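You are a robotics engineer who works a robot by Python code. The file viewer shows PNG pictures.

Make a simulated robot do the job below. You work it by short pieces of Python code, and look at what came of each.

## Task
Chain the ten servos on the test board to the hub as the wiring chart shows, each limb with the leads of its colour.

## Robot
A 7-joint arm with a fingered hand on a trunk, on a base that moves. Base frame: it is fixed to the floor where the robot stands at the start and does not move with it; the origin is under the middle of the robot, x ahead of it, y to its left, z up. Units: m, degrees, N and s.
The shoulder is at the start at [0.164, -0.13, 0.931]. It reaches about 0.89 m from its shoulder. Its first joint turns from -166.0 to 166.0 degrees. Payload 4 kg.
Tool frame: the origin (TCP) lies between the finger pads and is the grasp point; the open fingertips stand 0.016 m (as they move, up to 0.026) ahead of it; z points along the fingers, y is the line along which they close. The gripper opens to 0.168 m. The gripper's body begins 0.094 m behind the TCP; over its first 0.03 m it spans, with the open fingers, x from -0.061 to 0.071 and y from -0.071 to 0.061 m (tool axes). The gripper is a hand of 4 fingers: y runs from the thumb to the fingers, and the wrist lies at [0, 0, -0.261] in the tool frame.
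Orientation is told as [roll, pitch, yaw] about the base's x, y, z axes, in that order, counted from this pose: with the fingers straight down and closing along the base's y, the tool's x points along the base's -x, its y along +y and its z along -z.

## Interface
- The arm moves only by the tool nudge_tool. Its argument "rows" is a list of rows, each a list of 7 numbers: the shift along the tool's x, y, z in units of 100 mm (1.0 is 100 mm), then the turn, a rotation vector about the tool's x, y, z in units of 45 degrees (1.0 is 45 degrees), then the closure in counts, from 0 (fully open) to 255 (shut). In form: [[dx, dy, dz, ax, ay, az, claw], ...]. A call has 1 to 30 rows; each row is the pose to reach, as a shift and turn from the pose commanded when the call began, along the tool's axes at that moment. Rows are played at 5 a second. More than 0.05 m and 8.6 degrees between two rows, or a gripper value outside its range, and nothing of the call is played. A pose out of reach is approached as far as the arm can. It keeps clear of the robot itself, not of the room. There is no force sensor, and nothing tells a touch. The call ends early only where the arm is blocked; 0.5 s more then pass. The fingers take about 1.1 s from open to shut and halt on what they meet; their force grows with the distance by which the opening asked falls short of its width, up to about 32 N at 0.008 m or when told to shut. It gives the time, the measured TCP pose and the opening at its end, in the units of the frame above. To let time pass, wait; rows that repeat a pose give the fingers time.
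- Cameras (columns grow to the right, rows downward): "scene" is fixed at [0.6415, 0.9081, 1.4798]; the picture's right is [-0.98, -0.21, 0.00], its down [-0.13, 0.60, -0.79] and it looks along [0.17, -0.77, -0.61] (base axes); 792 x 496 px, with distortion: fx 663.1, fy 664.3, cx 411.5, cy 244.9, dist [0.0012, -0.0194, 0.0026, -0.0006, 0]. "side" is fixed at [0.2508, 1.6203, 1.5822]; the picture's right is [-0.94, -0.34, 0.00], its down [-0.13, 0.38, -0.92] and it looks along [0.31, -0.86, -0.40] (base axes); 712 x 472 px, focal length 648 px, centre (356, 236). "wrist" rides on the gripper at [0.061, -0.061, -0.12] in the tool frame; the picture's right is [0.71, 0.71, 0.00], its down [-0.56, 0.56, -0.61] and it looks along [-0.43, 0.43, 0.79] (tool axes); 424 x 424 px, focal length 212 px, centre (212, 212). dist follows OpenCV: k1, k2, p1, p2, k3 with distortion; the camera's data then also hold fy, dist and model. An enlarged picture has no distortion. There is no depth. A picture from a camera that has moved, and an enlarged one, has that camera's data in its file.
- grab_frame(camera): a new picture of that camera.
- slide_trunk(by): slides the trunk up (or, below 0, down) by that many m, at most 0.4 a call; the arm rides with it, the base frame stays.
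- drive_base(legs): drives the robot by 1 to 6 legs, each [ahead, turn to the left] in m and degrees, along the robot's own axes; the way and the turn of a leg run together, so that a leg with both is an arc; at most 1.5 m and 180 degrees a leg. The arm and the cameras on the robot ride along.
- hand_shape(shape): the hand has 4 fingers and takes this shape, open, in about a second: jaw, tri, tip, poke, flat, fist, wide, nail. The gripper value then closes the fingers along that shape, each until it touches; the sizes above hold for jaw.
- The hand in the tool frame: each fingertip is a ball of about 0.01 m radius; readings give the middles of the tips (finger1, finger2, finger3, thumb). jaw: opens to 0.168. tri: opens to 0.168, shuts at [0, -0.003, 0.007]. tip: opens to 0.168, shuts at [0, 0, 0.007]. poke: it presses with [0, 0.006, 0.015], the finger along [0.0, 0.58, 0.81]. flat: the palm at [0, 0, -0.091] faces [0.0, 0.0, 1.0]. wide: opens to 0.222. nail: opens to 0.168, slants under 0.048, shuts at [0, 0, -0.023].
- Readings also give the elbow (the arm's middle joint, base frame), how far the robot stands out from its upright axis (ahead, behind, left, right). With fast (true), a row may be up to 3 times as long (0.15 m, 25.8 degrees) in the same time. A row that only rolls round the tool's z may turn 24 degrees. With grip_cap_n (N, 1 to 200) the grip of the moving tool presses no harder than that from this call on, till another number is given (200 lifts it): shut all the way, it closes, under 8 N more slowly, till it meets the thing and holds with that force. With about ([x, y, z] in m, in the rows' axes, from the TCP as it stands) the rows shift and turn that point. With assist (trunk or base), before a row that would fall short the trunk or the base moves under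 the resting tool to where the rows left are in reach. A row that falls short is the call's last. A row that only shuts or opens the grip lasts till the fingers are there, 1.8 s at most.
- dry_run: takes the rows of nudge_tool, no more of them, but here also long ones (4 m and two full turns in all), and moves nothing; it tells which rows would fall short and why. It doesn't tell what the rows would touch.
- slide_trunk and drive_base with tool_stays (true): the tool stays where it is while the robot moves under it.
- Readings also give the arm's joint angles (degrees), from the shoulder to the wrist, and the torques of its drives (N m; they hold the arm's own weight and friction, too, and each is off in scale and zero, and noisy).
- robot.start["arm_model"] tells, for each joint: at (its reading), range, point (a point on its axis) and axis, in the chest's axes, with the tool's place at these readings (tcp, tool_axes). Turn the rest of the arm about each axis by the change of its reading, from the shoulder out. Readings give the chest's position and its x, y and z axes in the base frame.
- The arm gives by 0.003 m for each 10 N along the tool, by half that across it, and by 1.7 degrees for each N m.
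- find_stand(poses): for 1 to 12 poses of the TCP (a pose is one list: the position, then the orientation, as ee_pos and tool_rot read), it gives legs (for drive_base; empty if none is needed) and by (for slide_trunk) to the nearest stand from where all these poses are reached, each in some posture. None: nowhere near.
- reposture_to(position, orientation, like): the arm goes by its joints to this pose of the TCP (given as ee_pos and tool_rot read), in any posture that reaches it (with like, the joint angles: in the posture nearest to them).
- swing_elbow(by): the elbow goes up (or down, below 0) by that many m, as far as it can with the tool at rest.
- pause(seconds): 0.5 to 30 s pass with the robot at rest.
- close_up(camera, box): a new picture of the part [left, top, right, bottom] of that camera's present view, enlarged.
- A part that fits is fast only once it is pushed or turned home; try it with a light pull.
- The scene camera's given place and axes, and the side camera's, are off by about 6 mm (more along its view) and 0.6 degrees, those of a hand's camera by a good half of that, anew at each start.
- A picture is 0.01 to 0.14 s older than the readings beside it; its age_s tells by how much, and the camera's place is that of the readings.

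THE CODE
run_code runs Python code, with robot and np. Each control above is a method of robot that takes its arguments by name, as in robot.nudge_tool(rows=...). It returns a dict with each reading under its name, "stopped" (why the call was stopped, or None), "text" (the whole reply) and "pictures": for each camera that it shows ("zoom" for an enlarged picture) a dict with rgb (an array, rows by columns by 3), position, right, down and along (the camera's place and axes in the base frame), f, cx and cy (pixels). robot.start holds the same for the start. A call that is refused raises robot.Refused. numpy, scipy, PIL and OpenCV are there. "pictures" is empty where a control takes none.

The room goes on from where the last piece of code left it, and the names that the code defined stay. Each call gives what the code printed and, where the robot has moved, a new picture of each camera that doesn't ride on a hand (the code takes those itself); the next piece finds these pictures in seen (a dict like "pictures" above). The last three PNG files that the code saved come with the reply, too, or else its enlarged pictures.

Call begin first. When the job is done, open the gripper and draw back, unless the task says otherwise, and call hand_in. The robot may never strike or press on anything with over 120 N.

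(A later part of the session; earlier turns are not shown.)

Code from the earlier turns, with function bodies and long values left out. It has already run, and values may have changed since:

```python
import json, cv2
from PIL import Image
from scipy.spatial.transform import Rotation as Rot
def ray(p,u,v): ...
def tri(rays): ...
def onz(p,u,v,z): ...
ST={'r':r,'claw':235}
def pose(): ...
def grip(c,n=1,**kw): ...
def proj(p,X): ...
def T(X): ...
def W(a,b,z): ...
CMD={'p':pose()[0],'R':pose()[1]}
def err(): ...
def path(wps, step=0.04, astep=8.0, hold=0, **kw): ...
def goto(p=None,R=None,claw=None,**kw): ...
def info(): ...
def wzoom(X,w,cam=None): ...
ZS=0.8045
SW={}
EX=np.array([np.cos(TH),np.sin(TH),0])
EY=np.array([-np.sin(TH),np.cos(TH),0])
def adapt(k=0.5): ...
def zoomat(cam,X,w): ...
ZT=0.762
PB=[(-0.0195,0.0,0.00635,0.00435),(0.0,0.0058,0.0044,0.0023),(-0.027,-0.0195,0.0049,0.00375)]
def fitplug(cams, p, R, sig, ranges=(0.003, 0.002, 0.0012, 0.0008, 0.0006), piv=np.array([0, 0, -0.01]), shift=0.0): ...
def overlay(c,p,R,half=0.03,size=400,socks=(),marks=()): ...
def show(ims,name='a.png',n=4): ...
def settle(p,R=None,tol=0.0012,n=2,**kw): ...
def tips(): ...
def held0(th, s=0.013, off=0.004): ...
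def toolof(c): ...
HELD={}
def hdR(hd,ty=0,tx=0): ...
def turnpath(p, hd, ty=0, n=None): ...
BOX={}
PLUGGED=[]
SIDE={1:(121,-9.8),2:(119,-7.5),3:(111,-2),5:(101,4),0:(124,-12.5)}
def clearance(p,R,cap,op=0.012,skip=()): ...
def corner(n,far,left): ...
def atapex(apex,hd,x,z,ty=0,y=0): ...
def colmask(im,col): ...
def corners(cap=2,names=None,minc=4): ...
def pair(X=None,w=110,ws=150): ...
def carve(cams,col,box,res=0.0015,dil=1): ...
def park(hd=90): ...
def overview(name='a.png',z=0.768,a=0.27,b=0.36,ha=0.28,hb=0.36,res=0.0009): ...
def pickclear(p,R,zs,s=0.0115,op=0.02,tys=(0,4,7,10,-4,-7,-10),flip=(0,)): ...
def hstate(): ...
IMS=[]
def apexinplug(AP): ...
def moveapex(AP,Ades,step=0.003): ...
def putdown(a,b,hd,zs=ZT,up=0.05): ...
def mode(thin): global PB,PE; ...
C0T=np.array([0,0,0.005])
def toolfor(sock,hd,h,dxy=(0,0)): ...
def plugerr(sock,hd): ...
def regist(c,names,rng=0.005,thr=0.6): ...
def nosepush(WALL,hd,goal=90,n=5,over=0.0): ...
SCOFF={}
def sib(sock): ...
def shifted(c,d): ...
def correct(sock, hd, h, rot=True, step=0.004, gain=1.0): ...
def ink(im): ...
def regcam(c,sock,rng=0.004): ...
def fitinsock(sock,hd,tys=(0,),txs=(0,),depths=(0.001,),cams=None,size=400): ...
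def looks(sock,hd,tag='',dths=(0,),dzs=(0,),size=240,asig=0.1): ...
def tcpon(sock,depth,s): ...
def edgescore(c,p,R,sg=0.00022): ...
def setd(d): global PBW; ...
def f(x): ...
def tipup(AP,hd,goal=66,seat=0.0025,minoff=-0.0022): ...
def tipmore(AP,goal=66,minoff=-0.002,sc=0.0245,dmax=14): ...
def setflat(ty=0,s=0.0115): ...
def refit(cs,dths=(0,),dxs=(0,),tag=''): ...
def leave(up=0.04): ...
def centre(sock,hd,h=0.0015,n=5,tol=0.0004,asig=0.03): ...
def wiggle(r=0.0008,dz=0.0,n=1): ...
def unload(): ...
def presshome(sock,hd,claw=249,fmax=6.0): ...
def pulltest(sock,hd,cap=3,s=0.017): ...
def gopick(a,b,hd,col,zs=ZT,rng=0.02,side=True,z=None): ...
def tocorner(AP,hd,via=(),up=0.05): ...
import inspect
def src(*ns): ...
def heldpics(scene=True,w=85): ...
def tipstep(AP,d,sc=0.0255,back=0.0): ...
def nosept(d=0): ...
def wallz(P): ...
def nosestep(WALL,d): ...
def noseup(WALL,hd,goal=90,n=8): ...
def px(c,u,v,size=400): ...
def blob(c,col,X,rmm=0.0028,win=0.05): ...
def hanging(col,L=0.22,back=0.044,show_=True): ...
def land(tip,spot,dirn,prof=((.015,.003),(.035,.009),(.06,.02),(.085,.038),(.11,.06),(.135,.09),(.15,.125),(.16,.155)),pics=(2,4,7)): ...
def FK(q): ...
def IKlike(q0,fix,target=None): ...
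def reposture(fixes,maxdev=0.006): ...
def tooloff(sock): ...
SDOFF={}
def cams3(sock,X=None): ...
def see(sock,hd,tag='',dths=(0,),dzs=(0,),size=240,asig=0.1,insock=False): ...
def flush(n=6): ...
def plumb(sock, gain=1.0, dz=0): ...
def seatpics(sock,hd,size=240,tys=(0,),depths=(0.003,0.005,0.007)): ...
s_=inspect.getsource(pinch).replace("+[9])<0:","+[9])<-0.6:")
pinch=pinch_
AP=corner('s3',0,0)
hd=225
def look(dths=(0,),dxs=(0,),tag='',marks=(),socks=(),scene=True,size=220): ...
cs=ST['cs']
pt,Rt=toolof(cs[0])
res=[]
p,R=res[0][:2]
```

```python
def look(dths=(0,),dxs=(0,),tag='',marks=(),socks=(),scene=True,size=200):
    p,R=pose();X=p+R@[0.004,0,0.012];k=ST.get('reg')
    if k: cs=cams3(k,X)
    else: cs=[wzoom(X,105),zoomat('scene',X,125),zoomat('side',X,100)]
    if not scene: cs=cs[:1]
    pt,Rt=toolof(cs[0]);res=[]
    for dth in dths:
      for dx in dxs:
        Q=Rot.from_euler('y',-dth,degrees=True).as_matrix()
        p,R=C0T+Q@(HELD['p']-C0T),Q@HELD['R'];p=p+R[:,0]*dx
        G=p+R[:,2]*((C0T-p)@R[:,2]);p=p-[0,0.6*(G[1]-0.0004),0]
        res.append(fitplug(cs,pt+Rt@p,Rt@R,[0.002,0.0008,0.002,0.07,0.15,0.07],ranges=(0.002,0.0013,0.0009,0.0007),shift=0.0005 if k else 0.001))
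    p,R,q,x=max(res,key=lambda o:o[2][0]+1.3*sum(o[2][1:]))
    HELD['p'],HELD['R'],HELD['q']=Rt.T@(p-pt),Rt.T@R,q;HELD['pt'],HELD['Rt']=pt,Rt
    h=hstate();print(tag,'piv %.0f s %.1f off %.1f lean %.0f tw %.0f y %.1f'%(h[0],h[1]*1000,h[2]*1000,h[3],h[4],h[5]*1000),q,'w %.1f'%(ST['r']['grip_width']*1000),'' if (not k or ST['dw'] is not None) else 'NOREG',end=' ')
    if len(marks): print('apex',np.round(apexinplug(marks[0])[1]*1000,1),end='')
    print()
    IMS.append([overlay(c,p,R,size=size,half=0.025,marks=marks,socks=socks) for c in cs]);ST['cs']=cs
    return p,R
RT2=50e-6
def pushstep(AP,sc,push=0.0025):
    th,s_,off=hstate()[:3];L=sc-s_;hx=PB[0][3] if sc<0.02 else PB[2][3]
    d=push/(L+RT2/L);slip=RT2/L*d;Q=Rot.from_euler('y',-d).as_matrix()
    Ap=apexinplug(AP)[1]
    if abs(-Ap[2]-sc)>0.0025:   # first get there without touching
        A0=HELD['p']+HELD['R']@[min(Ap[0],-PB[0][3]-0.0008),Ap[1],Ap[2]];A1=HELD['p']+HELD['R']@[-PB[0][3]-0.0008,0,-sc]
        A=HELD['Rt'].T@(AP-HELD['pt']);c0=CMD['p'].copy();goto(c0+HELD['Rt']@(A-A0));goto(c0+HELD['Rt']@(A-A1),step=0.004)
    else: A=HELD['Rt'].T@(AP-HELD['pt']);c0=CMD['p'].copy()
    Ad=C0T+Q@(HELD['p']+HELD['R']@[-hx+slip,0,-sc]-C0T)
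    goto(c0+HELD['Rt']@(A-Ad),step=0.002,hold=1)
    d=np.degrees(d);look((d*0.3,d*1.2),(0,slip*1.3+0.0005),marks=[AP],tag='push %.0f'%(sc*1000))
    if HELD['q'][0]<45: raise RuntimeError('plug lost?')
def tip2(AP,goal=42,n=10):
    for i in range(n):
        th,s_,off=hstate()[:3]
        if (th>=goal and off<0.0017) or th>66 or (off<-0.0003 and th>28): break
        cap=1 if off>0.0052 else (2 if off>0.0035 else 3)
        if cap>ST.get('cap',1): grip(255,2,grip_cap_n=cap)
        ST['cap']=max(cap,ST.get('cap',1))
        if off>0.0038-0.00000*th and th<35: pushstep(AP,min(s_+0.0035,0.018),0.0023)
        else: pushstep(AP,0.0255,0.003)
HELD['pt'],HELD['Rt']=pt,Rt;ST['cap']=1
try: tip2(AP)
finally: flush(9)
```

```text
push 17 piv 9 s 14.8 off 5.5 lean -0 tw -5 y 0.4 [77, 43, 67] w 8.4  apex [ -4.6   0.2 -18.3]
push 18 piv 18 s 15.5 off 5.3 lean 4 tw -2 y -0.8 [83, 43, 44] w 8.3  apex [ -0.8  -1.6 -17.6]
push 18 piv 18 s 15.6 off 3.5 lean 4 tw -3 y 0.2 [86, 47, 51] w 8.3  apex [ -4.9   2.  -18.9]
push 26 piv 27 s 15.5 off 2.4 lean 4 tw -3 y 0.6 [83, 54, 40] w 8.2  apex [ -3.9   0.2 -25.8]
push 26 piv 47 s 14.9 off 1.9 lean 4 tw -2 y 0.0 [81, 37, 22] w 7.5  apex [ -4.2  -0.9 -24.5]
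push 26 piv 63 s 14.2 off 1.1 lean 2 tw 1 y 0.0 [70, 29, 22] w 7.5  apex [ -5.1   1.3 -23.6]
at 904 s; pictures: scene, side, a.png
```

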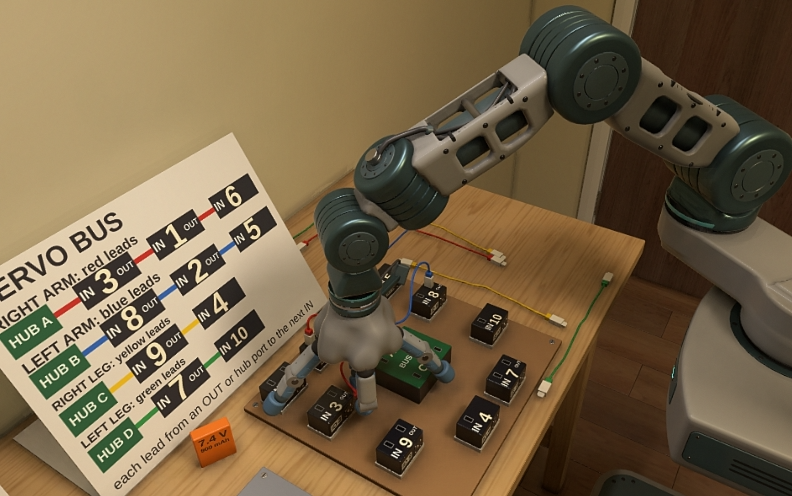

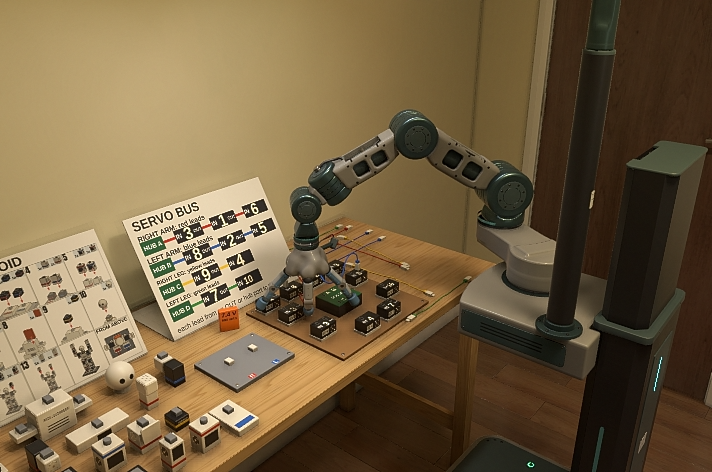

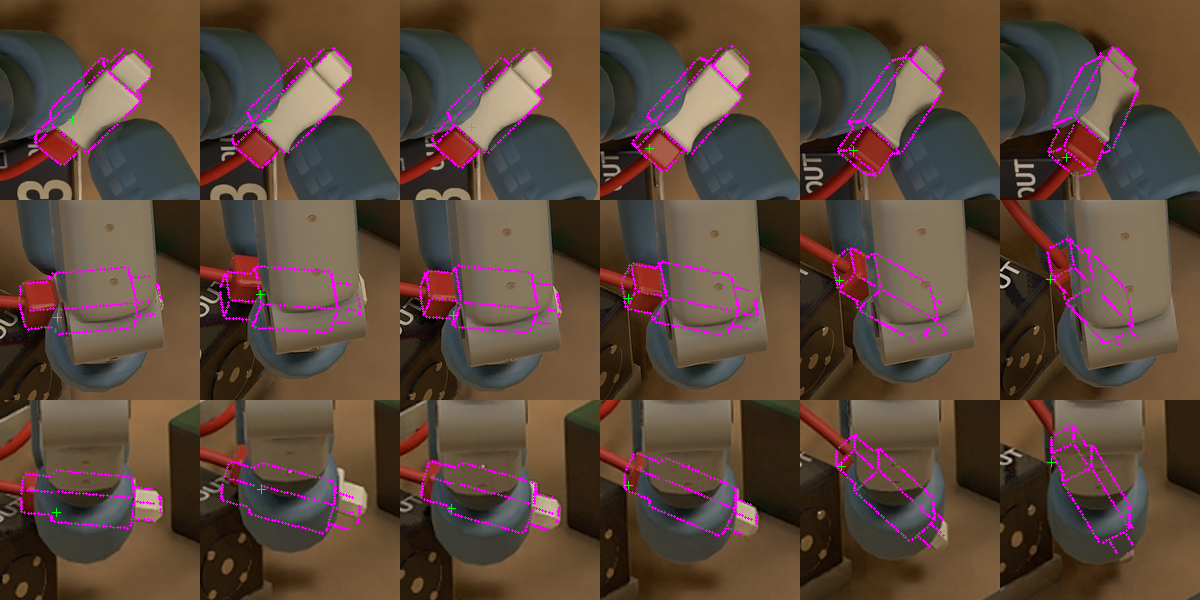

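```python
leave(0.05)
WALL=W(0.238,BOX['s3'][2],ZS);hd=90
path(turnpath(W(0.238,0.585,0.862),90),step=0.015,astep=6,hold=1)
look((0,-12,-24),tag='carried');info()
print(clearance(WALL-hdR(90)@[0.01,0,0.016],hdR(90),3))
try: noseup(WALL,90,goal=95)
finally: flush(8)
```

```text
carried piv 53 s 15.6 off 2.8 lean -0 tw 3 y -0.5 [80, 77, 79] w 6.8  
t 911.4 T [0.238  0.5849 0.8615] err [ 0.  -0.1 -0.5  0.2  0.   0. ] w 0.0068 q [26.1, -71.0, 44.0, 77.7, -0.3, 58.5, 45.5]
{'rear': (np.float64(9.3), 'hub'), 'pinch': (np.float64(3.9), 's3')}
wall piv 56 s 15.5 off 1.8 lean 1 tw 3 y -0.0 [73, 83, 71] w 6.8  
down piv 55 s 15.0 off 1.5 lean 1 tw 3 y 0.2 [72, 84, 62] w 6.8  
nose piv 67 s 15.5 off 2.0 lean 1 tw 2 y -0.1 [71, 79, 71] w 6.8  
     wall [ 9.  -0.1 21.6] nose [ 8.7  0.6 24.4]
nose piv 80 s 15.7 off 2.4 lean -1 tw 3 y -0.4 [71, 82, 63] w 6.8  
     wall [ 3.6 -0.4 23.9] nose [ 3.6 -0.  26.2]
nose piv 95 s 14.9 off 2.3 lean -2 tw 3 y -0.2 [55, 61, 53] w 6.8  
     wall [-1.7 -0.7 21.7] nose [-1.8 -0.7 25.6]
at 917 s; pictures: scene, side, a.png
```

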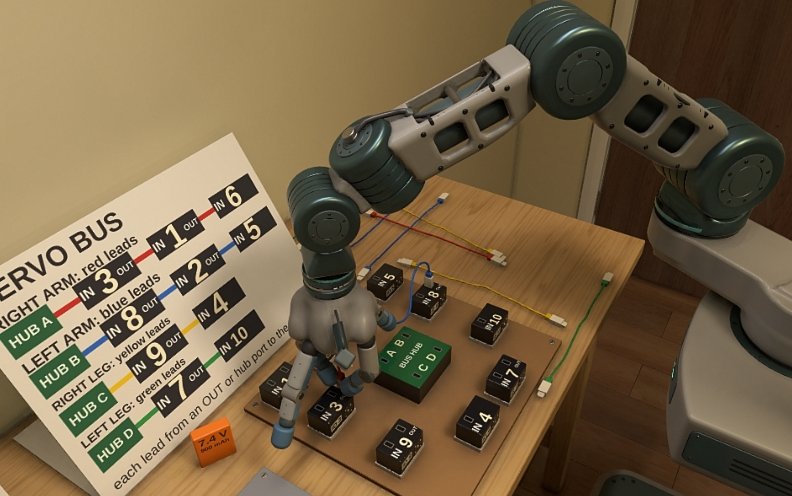

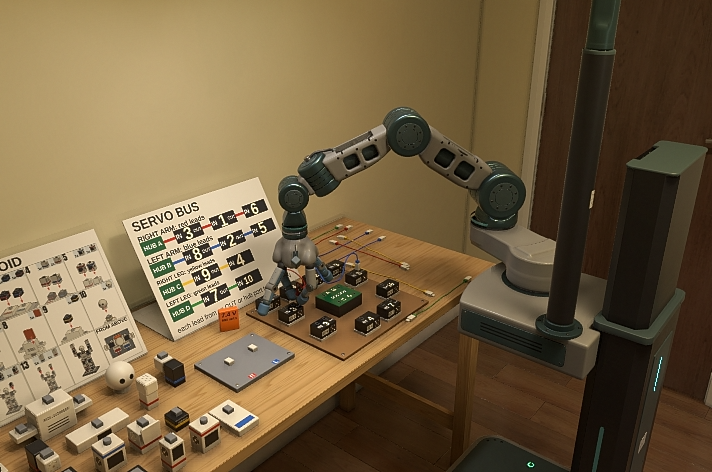

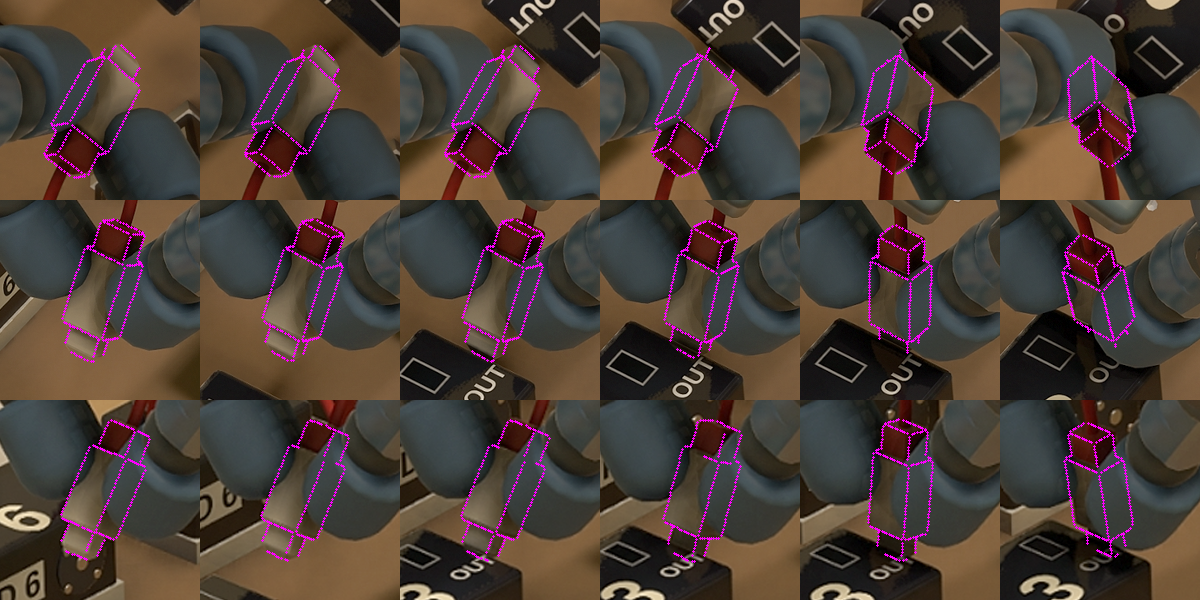

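```python
def offwall(up=0.03):
    goto(CMD['p']-CMD['R']@[0.003,0,0],step=0.003);goto(CMD['p']+[0,0,up],step=0.008,hold=1)
offwall(0.035);sock='1o'
settle(SW[sock]+[0,0,0.058],hdR(90),step=0.012,tol=0.002);info()
e,a=see(sock,hd,'over',dths=(0,-8,-16));IMS.clear()
X=W(0.328,0.743,0.80);cb=[zoomat('scene',X,130),zoomat('side',X,100),wzoom(X,150)]
print(BOX['bat'])
def drawbox(c,B,z0=ZT):
    im=c['rgb'].copy();a0,a1,b0,b1,z1=B;P=[W(a,b,z) for z in (z0,z1) for a,b in ((a0,b0),(a1,b0),(a1,b1),(a0,b1))];uv=proj(c,np.array(P)).astype(int)
    for i,j in ((0,1),(1,2),(2,3),(3,0),(4,5),(5,6),(6,7),(7,4),(0,4),(1,5),(2,6),(3,7)): cv2.line(im,tuple(map(int,uv[i])),tuple(map(int,uv[j])),(0,255,255),1)
    return im
Image.fromarray(np.hstack([cv2.resize(drawbox(c,BOX['bat']),(int(c['rgb'].shape[1]*424/c['rgb'].shape[0]),424)) for c in cb])).save('a.png')
```

```text
t 921.4 T [0.3245 0.6159 0.8625] err [ 0.5 -0.1  0.   0.3 -0.  -0. ] w 0.0065 q [10.9, -49.3, 55.9, 55.7, -0.5, 68.6, 39.0]
over tip [-2.5  0.3 31. ] ang [3.4 5.7 8.1] | piv 84 s 13.9 off 1.4 [68, 67, 67] errz 0.0 w 6.5 
(0.305, 0.345, 0.722, 0.772, 0.815)
at 921 s; pictures: scene, side, a.png
```

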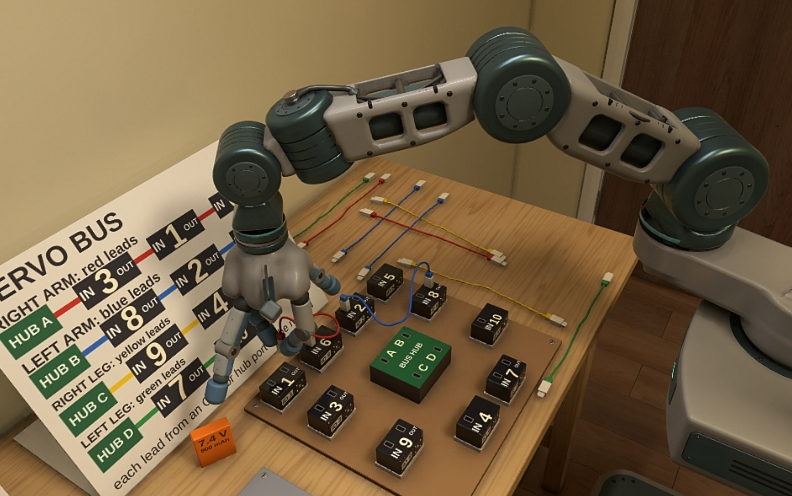

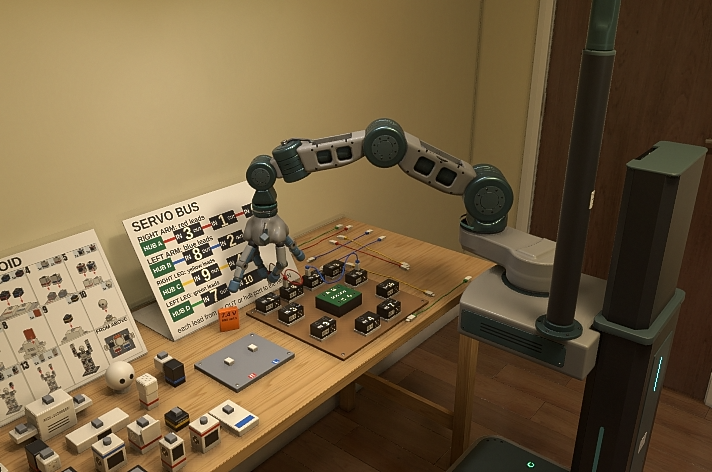

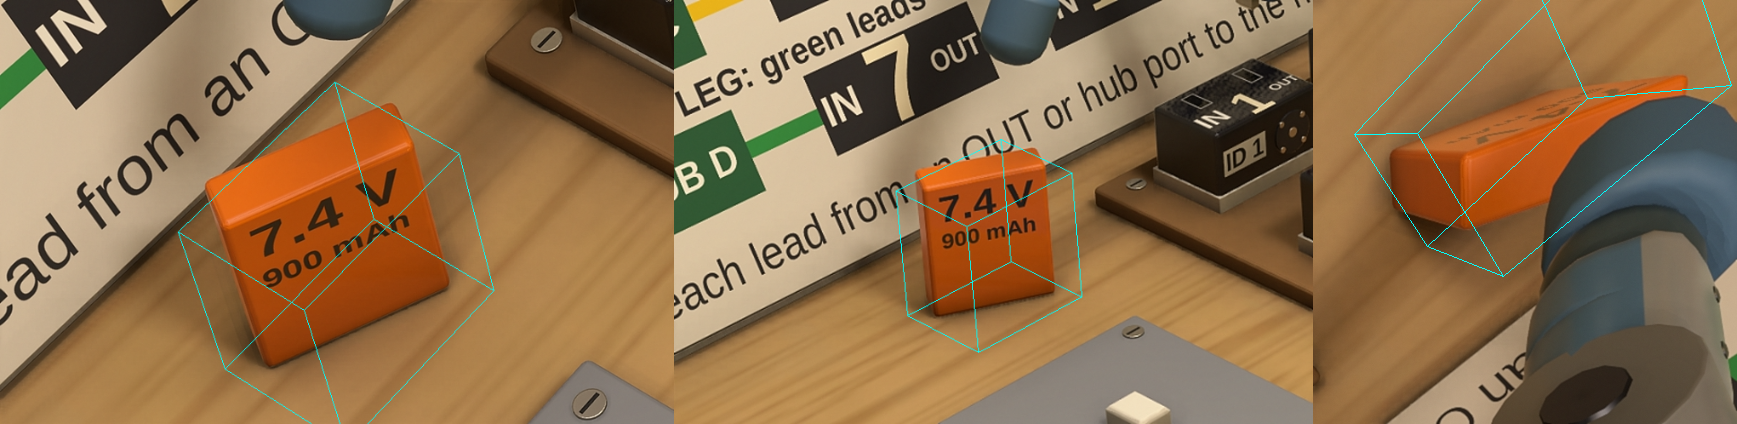

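```python
k0=498/424;k1=472/424
BAT=[]
for (u0,v0),(u1,v1) in (((205,183),(243,168)),((222,228),(250,193)),((411,138),(371,170)),((393,102),(363,148))):
    X,r=tri([ray(cb[0],u0*k0,v0*k0),ray(cb[1],u1*k1,v1*k1)]);print(T(X),np.round(r,4),T(onz(cb[0],u0*k0,v0*k0,0.815)));BAT.append(T(X))
print('wrist',[T(onz(cb[2],u,v,0.815)) for u,v in ((1466-1313,152),(1466-1313,230))])
print('bottom',T(onz(cb[0],272*k0,368*k0,ZT)),T(onz(cb[0],449*k0,289*k0,ZT)))
```

```text
[0.3468 0.7606 0.8191] [0.0003 0.0003] [0.35  0.759 0.815]
[0.3379 0.7653 0.8139] [0.0003 0.0003] [0.3373 0.7659 0.815 ]
[0.3207 0.7224 0.8108] [0.0002 0.0002] [0.318  0.7246 0.815 ]
[0.3279 0.7195 0.8163] [0.0003 0.0003] [0.3291 0.7191 0.815 ]
wrist [array([0.3156, 0.7277, 0.815 ]), array([0.3293, 0.7204, 0.815 ])]
bottom [0.3356 0.766  0.762 ] [0.3148 0.7275 0.762 ]
at 921 s; pictures: none, as the robot has not moved
```

```python
BOX['bat']=(0.315,0.351,0.719,0.767,0.817)
ST['reg']='1o';WALL=W(0.322,BOX['s1'][2],ZS)
print(clearance(WALL-hdR(90)@[-0.004,0,0.022],hdR(90),3))
try:
    noseup(WALL,90,goal=105)
    offwall(0.012);look((0,-8,-16),tag='after')
finally: flush(8)
```

```text
{'rear': (np.float64(6.2), 'plug2i'), 'pinch': (np.float64(6.5), 's1'), 'front': (np.float64(2.2), 'bat')}
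wall piv 88 s 15.1 off 2.1 lean -2 tw 7 y -0.1 [60, 58, 59] w 6.5  
down piv 88 s 14.8 off 2.1 lean -2 tw 5 y -0.2 [62, 66, 61] w 6.5  
nose piv 99 s 14.7 off 2.5 lean -4 tw 4 y -0.5 [43, 44, 42] w 6.5  
     wall [-3.2 -0.5 20.5] nose [-3.5 -1.  25.2]
after piv 93 s 14.7 off 2.1 lean -1 tw 2 y 0.1 [66, 62, 59] w 6.5
at 927 s; pictures: scene, side, a.png
```

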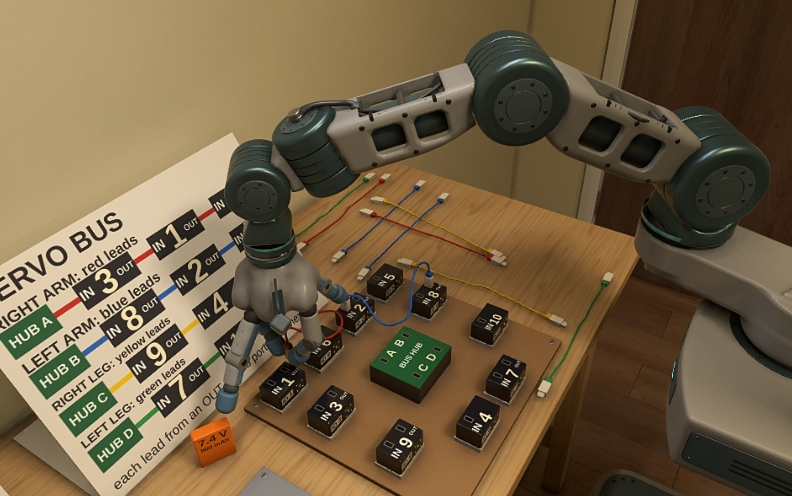

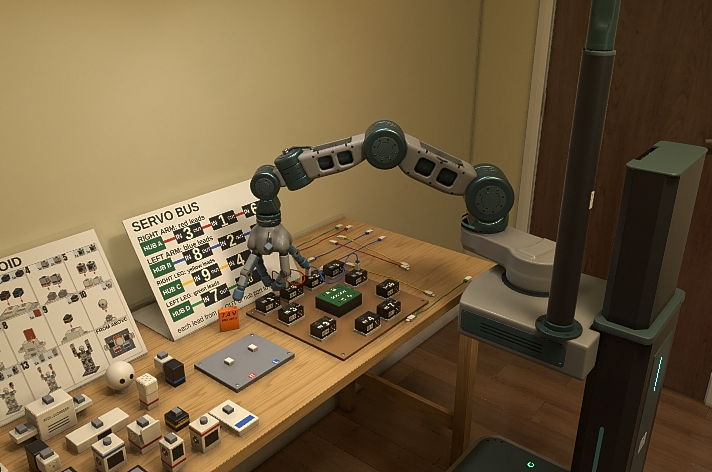

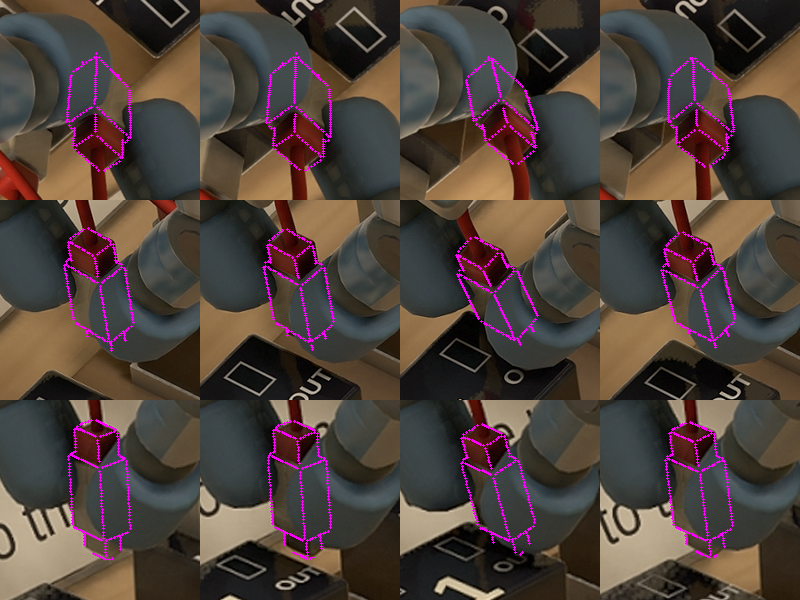

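```python
SIDE[25]=(97,4.8)
def fmt(cl): return {k:(float(v[0]),v[1]) for k,v in cl.items()}
def handang(hd): return np.round(Rot.from_matrix(hdR(hd).T@CMD['R']).as_rotvec(degrees=True),1)
def aim(sock,hd,cap=22,tol=0.00045,rot=True,n=4):
    correct(sock,hd,0.010,rot=False,step=0.008);grip(255,5,grip_cap_n=cap)
    e,a=see(sock,hd,'10mm',dths=(0,-6,6),dzs=(0,0.002),size=200)
    correct(sock,hd,0.004,rot=rot);e,a=see(sock,hd,'4mm',asig=0.05,size=200)
    for i in range(n):
        correct(sock,hd,0.0015,rot=(rot and i==0 and np.abs(a).max()>2),gain=0.8);e,a=see(sock,hd,'ctr',asig=0.03,size=200)
        if np.abs(e[:2]).max()<tol and e[2]<0.003: break
    print('hand',handang(hd),'clear at 4 mm deep',fmt(clearance(CMD['p']-[0,0,e[2]+0.004],CMD['R'],25)))
    return e,a
try: e,a=aim(sock,90)
finally: flush(6)
info()
```

```text
10mm tip [-1.9 -0.8 11.7] ang [ 2.5 -3.7 -1.4] | piv 94 s 12.8 off 1.8 [64, 61, 63] errz -0.4 w 7.6 
4mm tip [0.1 0.4 4. ] ang [0.4 0.5 2.2] | piv 93 s 12.1 off 1.4 [46, 52, 57] errz -1.2 w 7.6 
ctr tip [ 0.8 -0.1  1.1] ang [-0.1  0.4 -0.1] | piv 93 s 12.7 off 1.7 [49, 70, 56] errz -0.7 w 7.6 
ctr tip [ 0.2 -0.6  1.6] ang [-0.1  0.6  0.2] | piv 93 s 12.8 off 1.8 [45, 73, 55] errz -0.2 w 7.6 
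ctr tip [-0.2  0.8  1.6] ang [-0.4  0.9  0. ] | piv 93 s 13.0 off 1.8 [44, 68, 62] errz -0.9 w 7.6 
ctr tip [0.1 0.6 1.5] ang [0.1 2.2 0.2] | piv 91 s 13.4 off 2.0 [44, 67, 60] errz -0.8 w 7.6 
hand [-2.8  3.3 -0.8] clear at 4 mm deep {'rear': (2.0, 's6'), 'pinch': (5.2, 's1'), 'front': (2.0, 'bat')}
t 933.3 T [0.3249 0.6179 0.8308] err [ 0.6  0.8 -0.8 -0.   0.2 -0.1] w 0.0076 q [17.1, -56.2, 57.8, 59.4, -1.6, 58.4, 39.8]
at 933 s; pictures: scene, side, a.png
```

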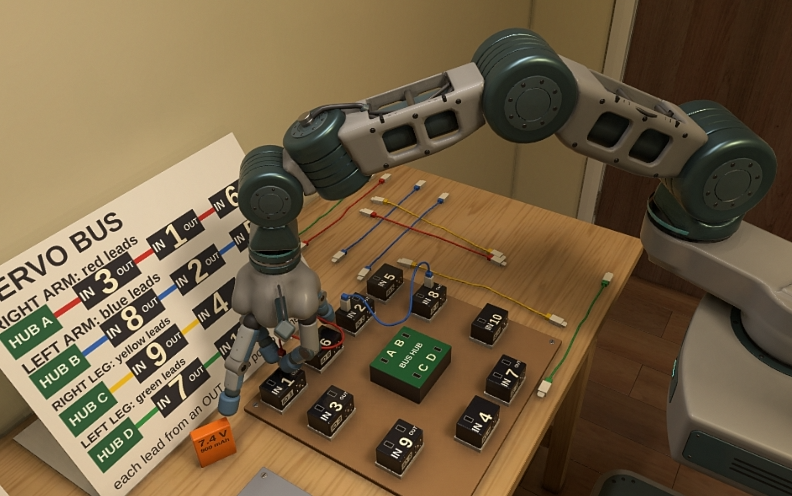

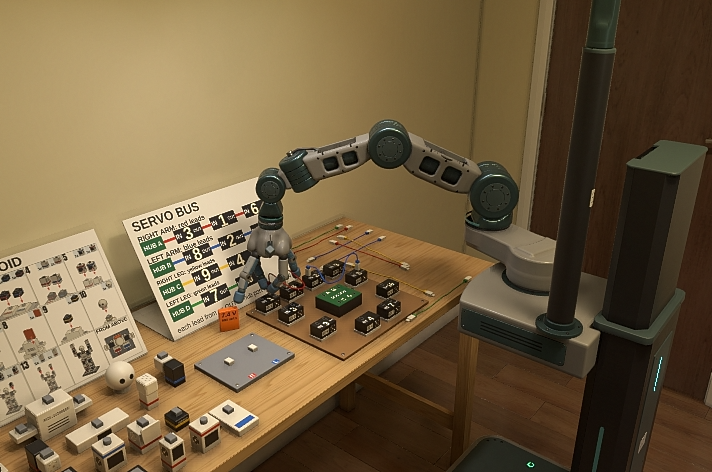

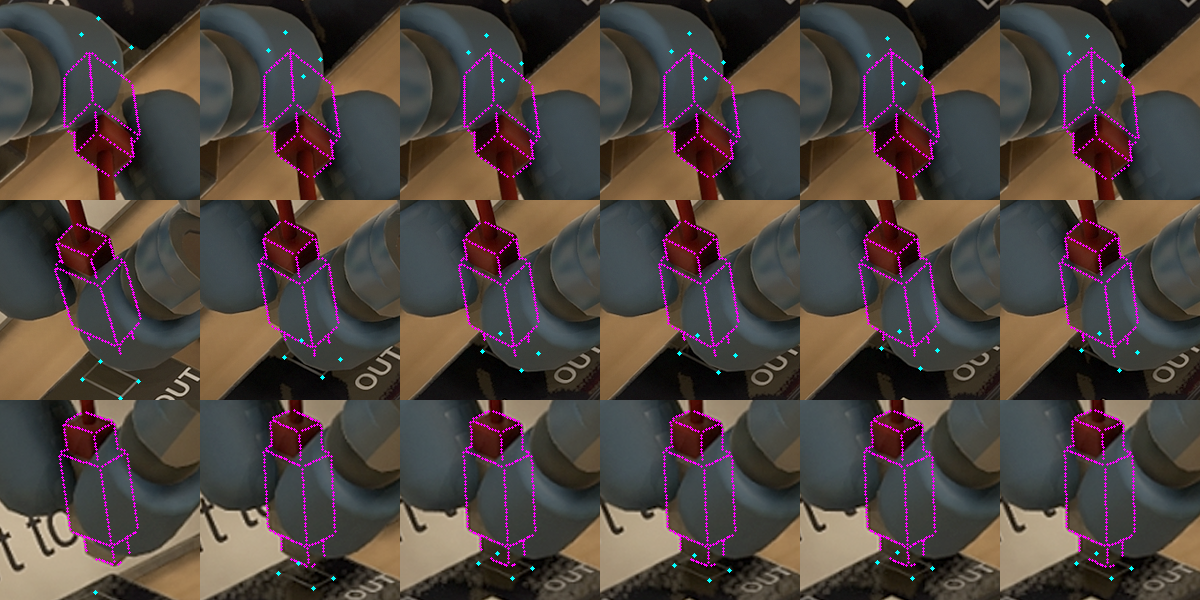

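```python
def push(sock,hd,e,goal=0.0036,n=8,zmin=0.80,fmax=7.5):
    goto(CMD['p']-(e[0]*EX+e[1]*EY)*0.6,step=0.001)
    for i in range(n):
        dz=max(e[2],0)+0.0015 if i==0 else (0.002 if err()[2]<3 else 0.0012)
        if i and e[2]<-0.0004:
            p=HELD['pt']+HELD['Rt']@HELD['p'];R=HELD['Rt']@HELD['R'];G=p-R[:,2]*hstate()[1]*0.5
            goto(CMD['p']+np.clip((SW[sock]-G)*[1,1,0]*0.5,-0.0008,0.0008))
        elif i: goto(CMD['p']-(e[0]*EX+e[1]*EY)*0.7)
        wiggle(0.0008,dz);e,a=see(sock,hd,'push',dzs=(0,0.0015),insock=True,asig=0.05,size=200)
        if e[2]<-goal or hstate()[1]<0.0072 or err()[2]>fmax or pose()[0][2]<zmin: break
    print('z %.4f'%pose()[0][2],tips());return e,a
try: e,a=push(sock,90,e,zmin=0.8252)
finally: flush(8)
```

```text
push tip [0.1 0.7 0. ] ang [0.4 3.1 0.4] | piv 90 s 13.7 off 2.0 [52, 65, 60] errz 1.3 w 7.6 
push tip [-0.2  0.9 -0.6] ang [1.1 4.1 1.5] | piv 89 s 12.7 off 1.6 [50, 63, 64] errz 2.8 w 7.6 
push tip [-0.3  0.8 -0.7] ang [0.7 2.2 0.8] | piv 91 s 12.3 off 1.7 [51, 67, 63] errz 3.8 w 7.8 
push tip [-0.7  0.6 -1. ] ang [ 0.7  2.5 -0.4] | piv 91 s 12.7 off 1.9 [50, 69, 53] errz 4.2 w 7.9 
push tip [-0.7  0.6 -1.2] ang [ 0.   2.4 -0.6] | piv 91 s 12.5 off 1.8 [49, 58, 47] errz 5.1 w 7.9 
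push tip [-0.5  0.3 -1.6] ang [ 0.6  0.4 -1.4] | piv 93 s 13.0 off 2.2 [51, 71, 48] errz 5.0 w 8.2 
push tip [-0.6  0.7 -5.8] ang [ 2.9  2.9 -0.2] | piv 91 s 12.6 off 1.8 [51, 67, 53] errz 3.7 w 8.3 
z 0.8235 w 8.3 side x 97 z 4.8 | f2 [-0.4 11.3  5.7] th [ 0.2 -9.5  5.3]
at 948 s; pictures: scene, side, a.png
```

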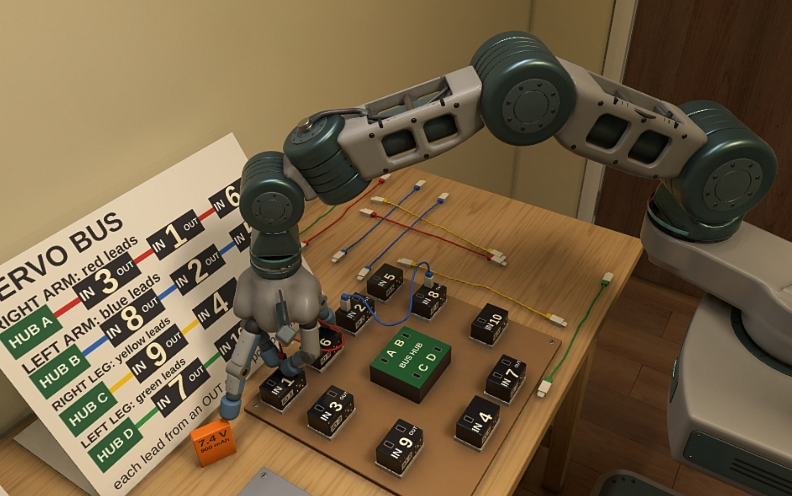

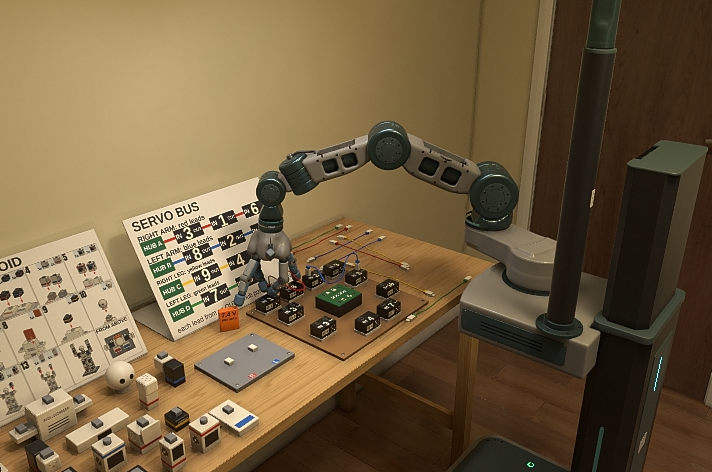

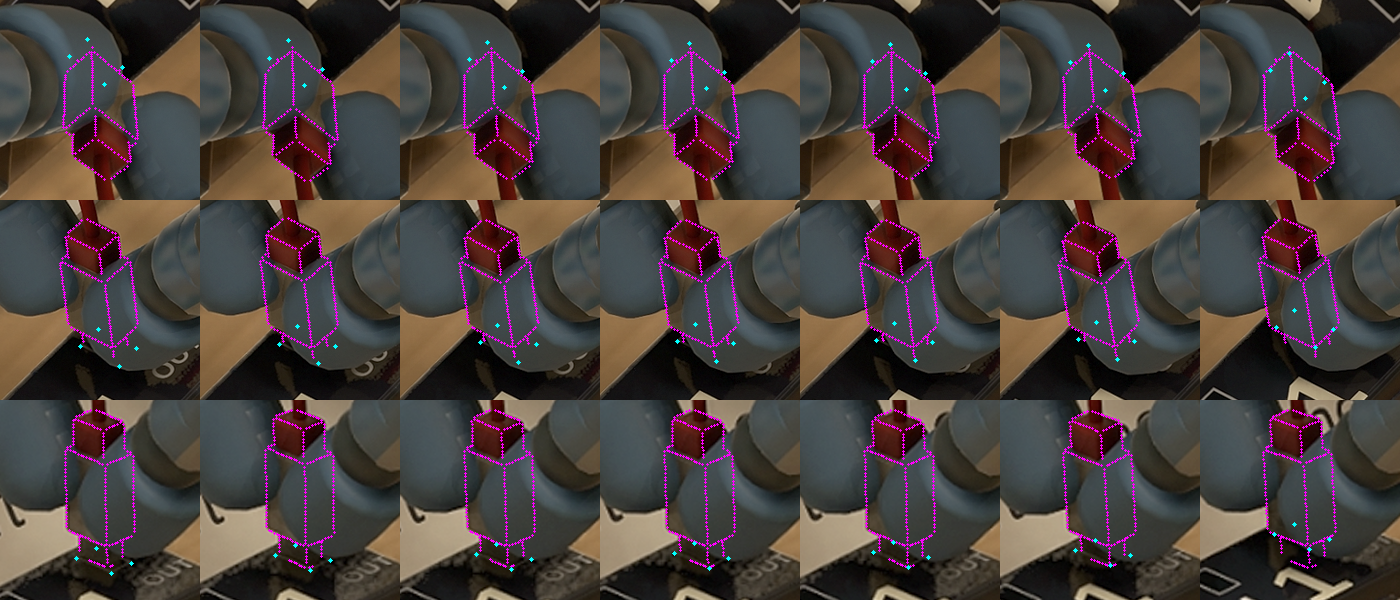

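```python
def finish(sock,hd,claw=215):
    unload();grip(236,2,grip_cap_n=1);grip(claw,1);goto(CMD['p']+[0,0,0.014],step=0.006,hold=1)
    dep=presshome(sock,hd,fmax=5.0);print('DEPTH %.1f'%(dep*1000))
    if dep>0.006 and sock not in PLUGGED: PLUGGED.append(sock)
    return dep
try: finish(sock,90)
finally: flush(4)
```

```text
insock tip [-0.3  0.8 -6.1] ang [2.2 4.7 2.2] | piv 89 s 26.3 off 2.7 y 1.5 [94, 111, 108]
w 7.0 side x 120 z -9.5 | f2 [0.7 9.8 4.8] th [ -0.2 -11.9   5.1]
insock tip [ 0.1  0.3 -6.5] ang [0.7 3.6 2.7] | piv 86 s 40.0 off 0.6 y 1.1 [73, 92, 99]
   z 0.8463 errz 0.1 w 7.0 side x 119 z -7.5 | f2 [0.7 9.8 4.8] th [ -0.2 -11.9   5.1] [-20.15, -5.33]
   z 0.8441 errz -0.1 w 7.2 side x 119 z -7.5 | f2 [-0.2  8.2  5.1] th [ -0.2 -11.9   5.1] [-19.46, -5.49]
   z 0.8427 errz 0.5 w 7.3 side x 119 z -7.5 | f2 [-0.2  8.2  5.1] th [ -0.2 -11.9   5.1] [-18.87, -4.72]
   z 0.8430 errz 2.8 w 7.1 side x 119 z -7.5 | f2 [-0.2  8.2  5.1] th [ -0.2 -11.9   5.1] [-16.76, -4.03]
   z 0.8419 errz 3.7 w 7.5 side x 119 z -7.5 | f2 [0.5 9.2 4.3] th [ -0.2 -11.9   5.1] [-15.33, -3.27]
   z 0.8401 errz 3.9 w 7.8 side x 119 z -7.5 | f2 [-0.5  8.4  4.1] th [ -0.2 -11.9   5.1] [-14.15, -2.3]
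   z 0.8397 errz 5.5 w 8.0 side x 119 z -7.5 | f2 [-0.1  8.7  4.3] th [ -0.2 -11.9   5.1] [-12.68, -1.29]
insock tip [ 0.2  0.1 -6.7] ang [-2.8  0.6  1.4] | piv 90 s 31.8 off -0.5 y 1.9 [58, 77, 89]
insock tip [-0.1  0.3 -6.8] ang [0.2 1.7 1.4] | piv 88 s 34.3 off -0.6 y -0.6 [104, 126, 121]
DEPTH 6.8
at 960 s; pictures: scene, side, a.png
```

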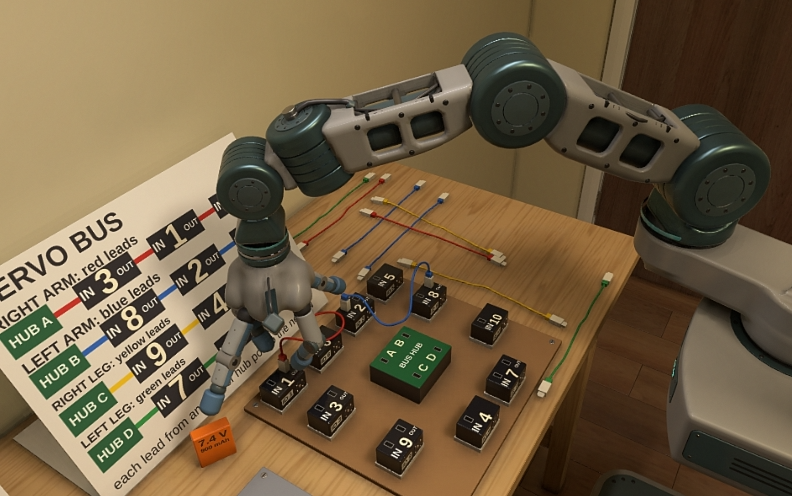

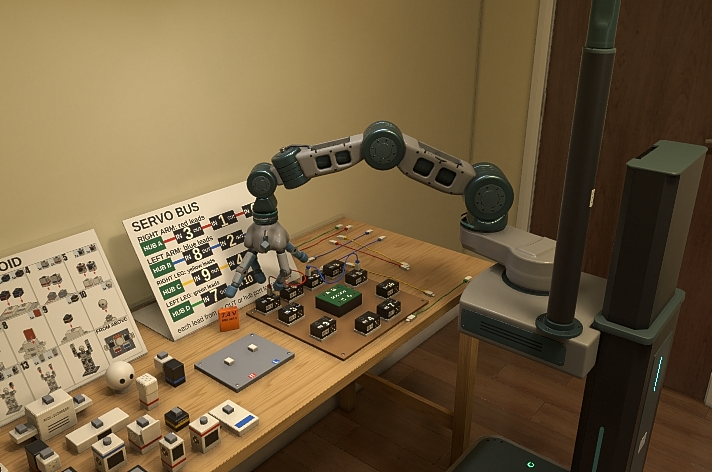

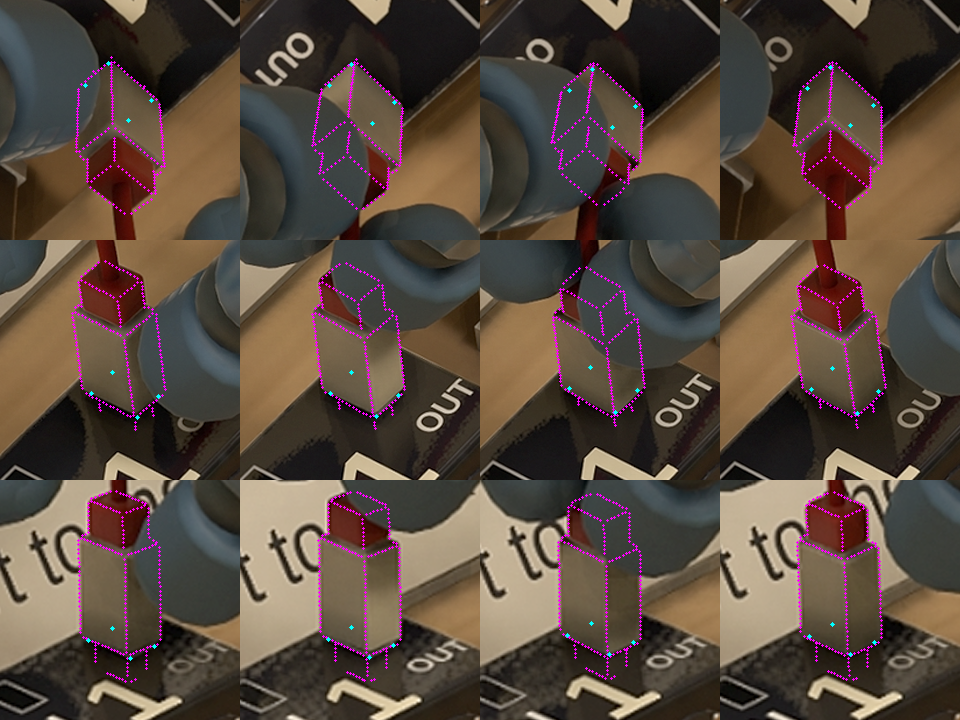

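```python
goto(CMD['p']+[0,0,0.075],step=0.012,claw=200,hold=1)
path([(W(0.2,0.45,0.95),None,None)]);park(90);overview('a.png');info()
```

```text
t 965.7 T [0.0963 0.1292 0.9701] err [-3.7 -0.8  0.1  0.3  0.1  0. ] w 0.036 q [83.1, -77.6, 4.2, 115.7, -0.1, 60.3, -5.3]
at 966 s; pictures: scene, side, a.png
```

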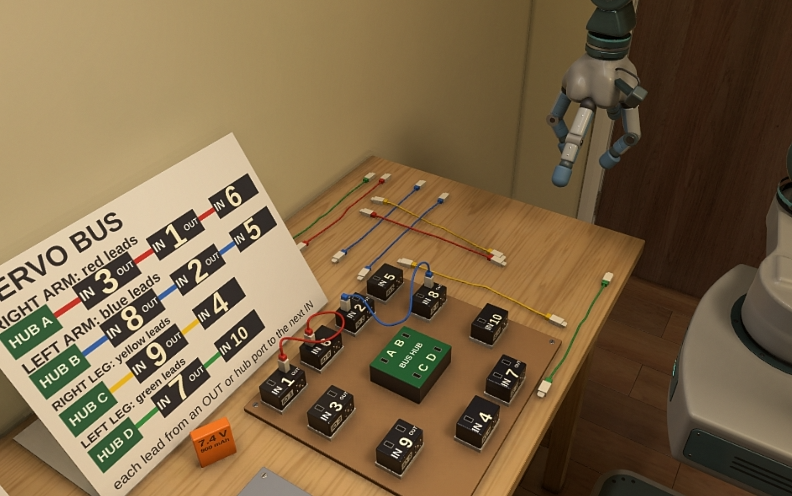

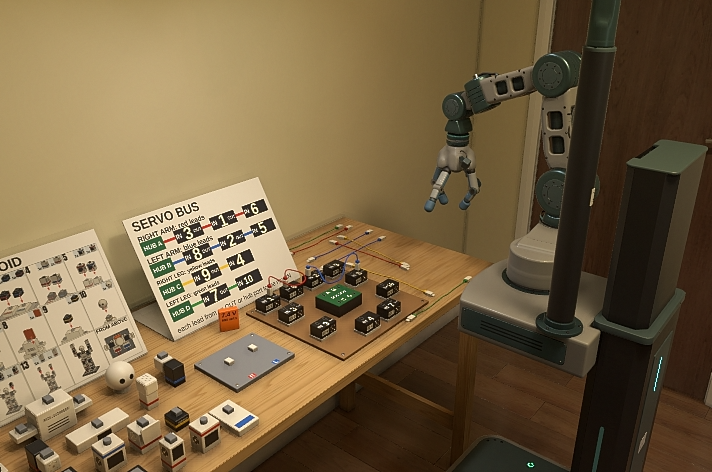

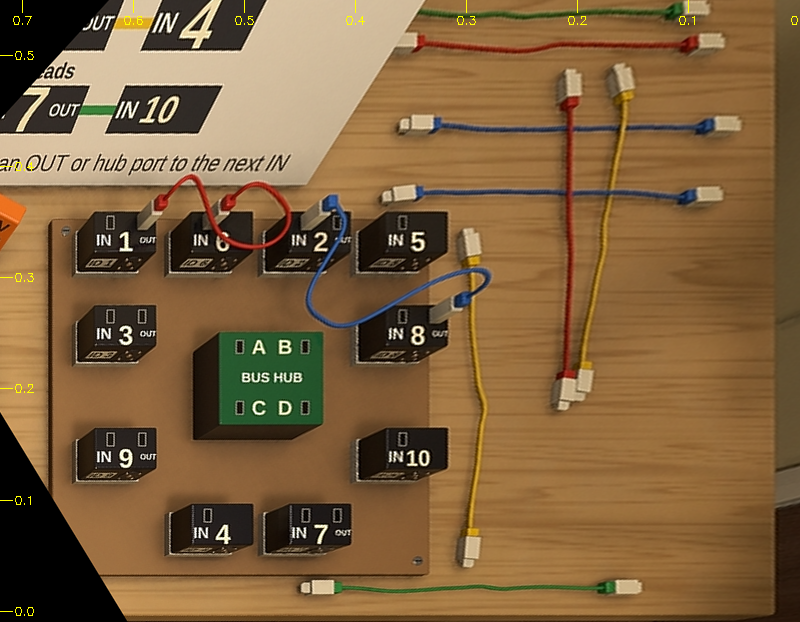

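```python
ST['reg']=None
p,R=gopick(0.197,0.211,180,'red')
print(tips())
def slide(p,R,hd,d,zs=ZT,claw=215,tip=3):
    # press one fingertip lightly on a lying plug and slide it by d (table axes)
    grip(claw,1,grip_cap_n=2);t=np.array(ST['r']['fingertips'][tip]);Rg=hdR(hd);c=p-R[:,2]*0.010
    G=np.r_[c[:2],0]-Rg@t*[1,1,0]
    settle(G+[0,0,zs+0.036],Rg,tol=0.001,step=0.015);goto(G+[0,0,zs+0.0086+0.0150],step=0.004,hold=1);print('press',np.round(err(),1))
    goto(CMD['p']+d[0]*EX+d[1]*EY,step=0.006,hold=1);goto(CMD['p']+[0,0,0.04],step=0.01)
slide(p,R,180,(0.0,0.036))
p,R=gopick(0.199,0.245,175,'red')
```

```text
guess 1.40 0.1998 0.2090 174
centre [0.1995 0.2092 0.7649] heading 172.1 down 0.2 widthaxis az 82.1 el 2.5 [132, 130]
w 36.0 side x 124 z -13.4 | f2 [-1.1 28.   7.6] th [  0.  -28.1   6.9]
press [ 0.1 -1.2  1.3  0.2  0.   0.1]
guess 0.29 0.2146 0.2250 84
centre [0.2153 0.2213 0.7668] heading 81.6 down 2.8 widthaxis az -40.2 el -84.8 [37, 38]
at 979 s; pictures: scene, side, b.png
```

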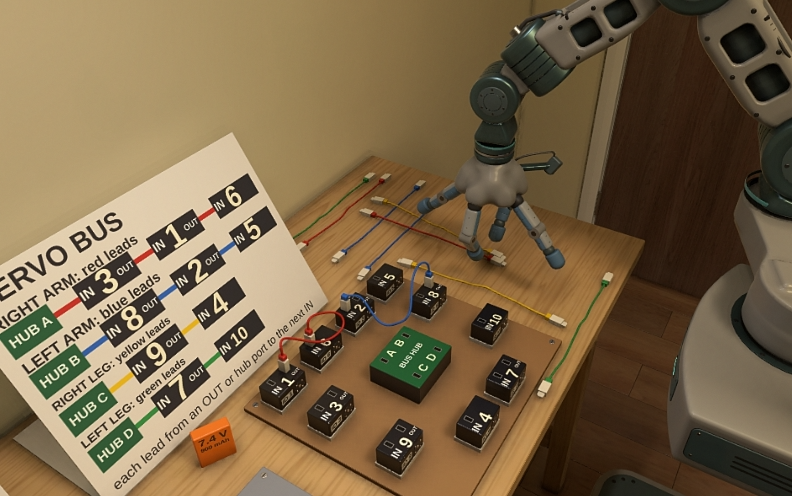

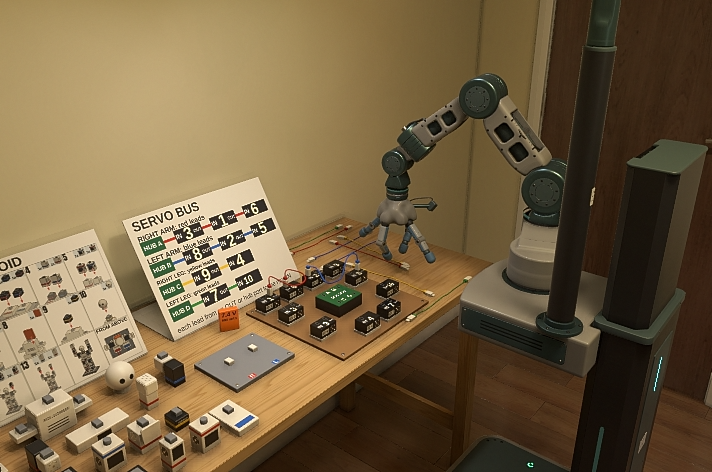

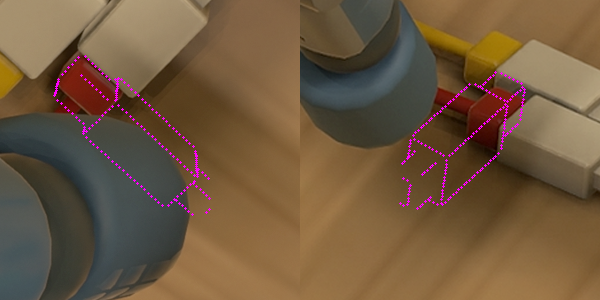

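```python
def cordat(col,a=None,b=None,zs=ZT,rng=(0,1),cam=None,c=None,half=0.05):
    # position of a cord of that colour across the line a=const (or b=const)
    out=[]
    t=np.arange(rng[0],rng[1],0.0003);P=np.array([W(a,x,zs+0.002) if a is not None else W(x,b,zs+0.002) for x in t])
    c=c or wzoom(P.mean(0),150);m=colmask(c['rgb'],col);uv=proj(c,P).astype(int);H,Wd=m.shape
    ok=(uv[:,0]>=0)&(uv[:,0]<Wd)&(uv[:,1]>=0)&(uv[:,1]<H);v=np.zeros(len(t),bool);v[ok]=m[uv[ok,1],uv[ok,0]]
    idx=np.flatnonzero(v)
    return [round(float(t[g].mean()),4) for g in np.split(idx,np.flatnonzero(np.diff(idx)>3)+1) if len(g)>2]
settle(W(0.275,0.18,0.83),hdR(180),claw=200,tol=0.002)
by=cordat('yellow',a=0.275,rng=(0.15,0.23));br=cordat('red',a=0.275,rng=(0.15,0.23));print(by,br)
def cordgrab(a,b,hd,zs=ZT,claw=234,cap=2,ty=0):
    Rg=hdR(hd,ty);o=-Rg@[0,0,0.007]*[1,1,0]
    settle(W(a,b,zs+0.028)+o,Rg,claw=claw,tol=0.001,step=0.015,grip_cap_n=cap)
    goto(W(a,b,zs+0.019)+o,step=0.005,hold=1);adapt(0.6);goto(W(a,b,zs+0.0155)+o,step=0.003,hold=1);e=err()
    grip(255,3,grip_cap_n=cap);print('cord',np.round(e,1),tips())
cordgrab(0.275,(by[0]+br[0])/2-0.017,180)
goto(CMD['p']+[0,0,0.004]);goto(W(0.28,0.115,CMD['p'][2]),step=0.01,hold=1);grip(215,1);goto(CMD['p']+[0,0,0.07],step=0.015)
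p,R=gopick(0.1995,0.209,175,'red')
```

```text
[0.1821] [0.2023]
cord [-1.  -0.1  1.1  0.   0.   0.1] w 0.0 side x 124 z -11.7 | f2 [0.1 8.3 7.8] th [ 0.5 -6.5  8. ]
guess 1.56 0.1991 0.2094 174
centre [0.1989 0.2101 0.7646] heading 173.4 down 0.4 widthaxis az 83.4 el 2.2 [147, 134]
at 994 s; pictures: scene, side, b.png
```

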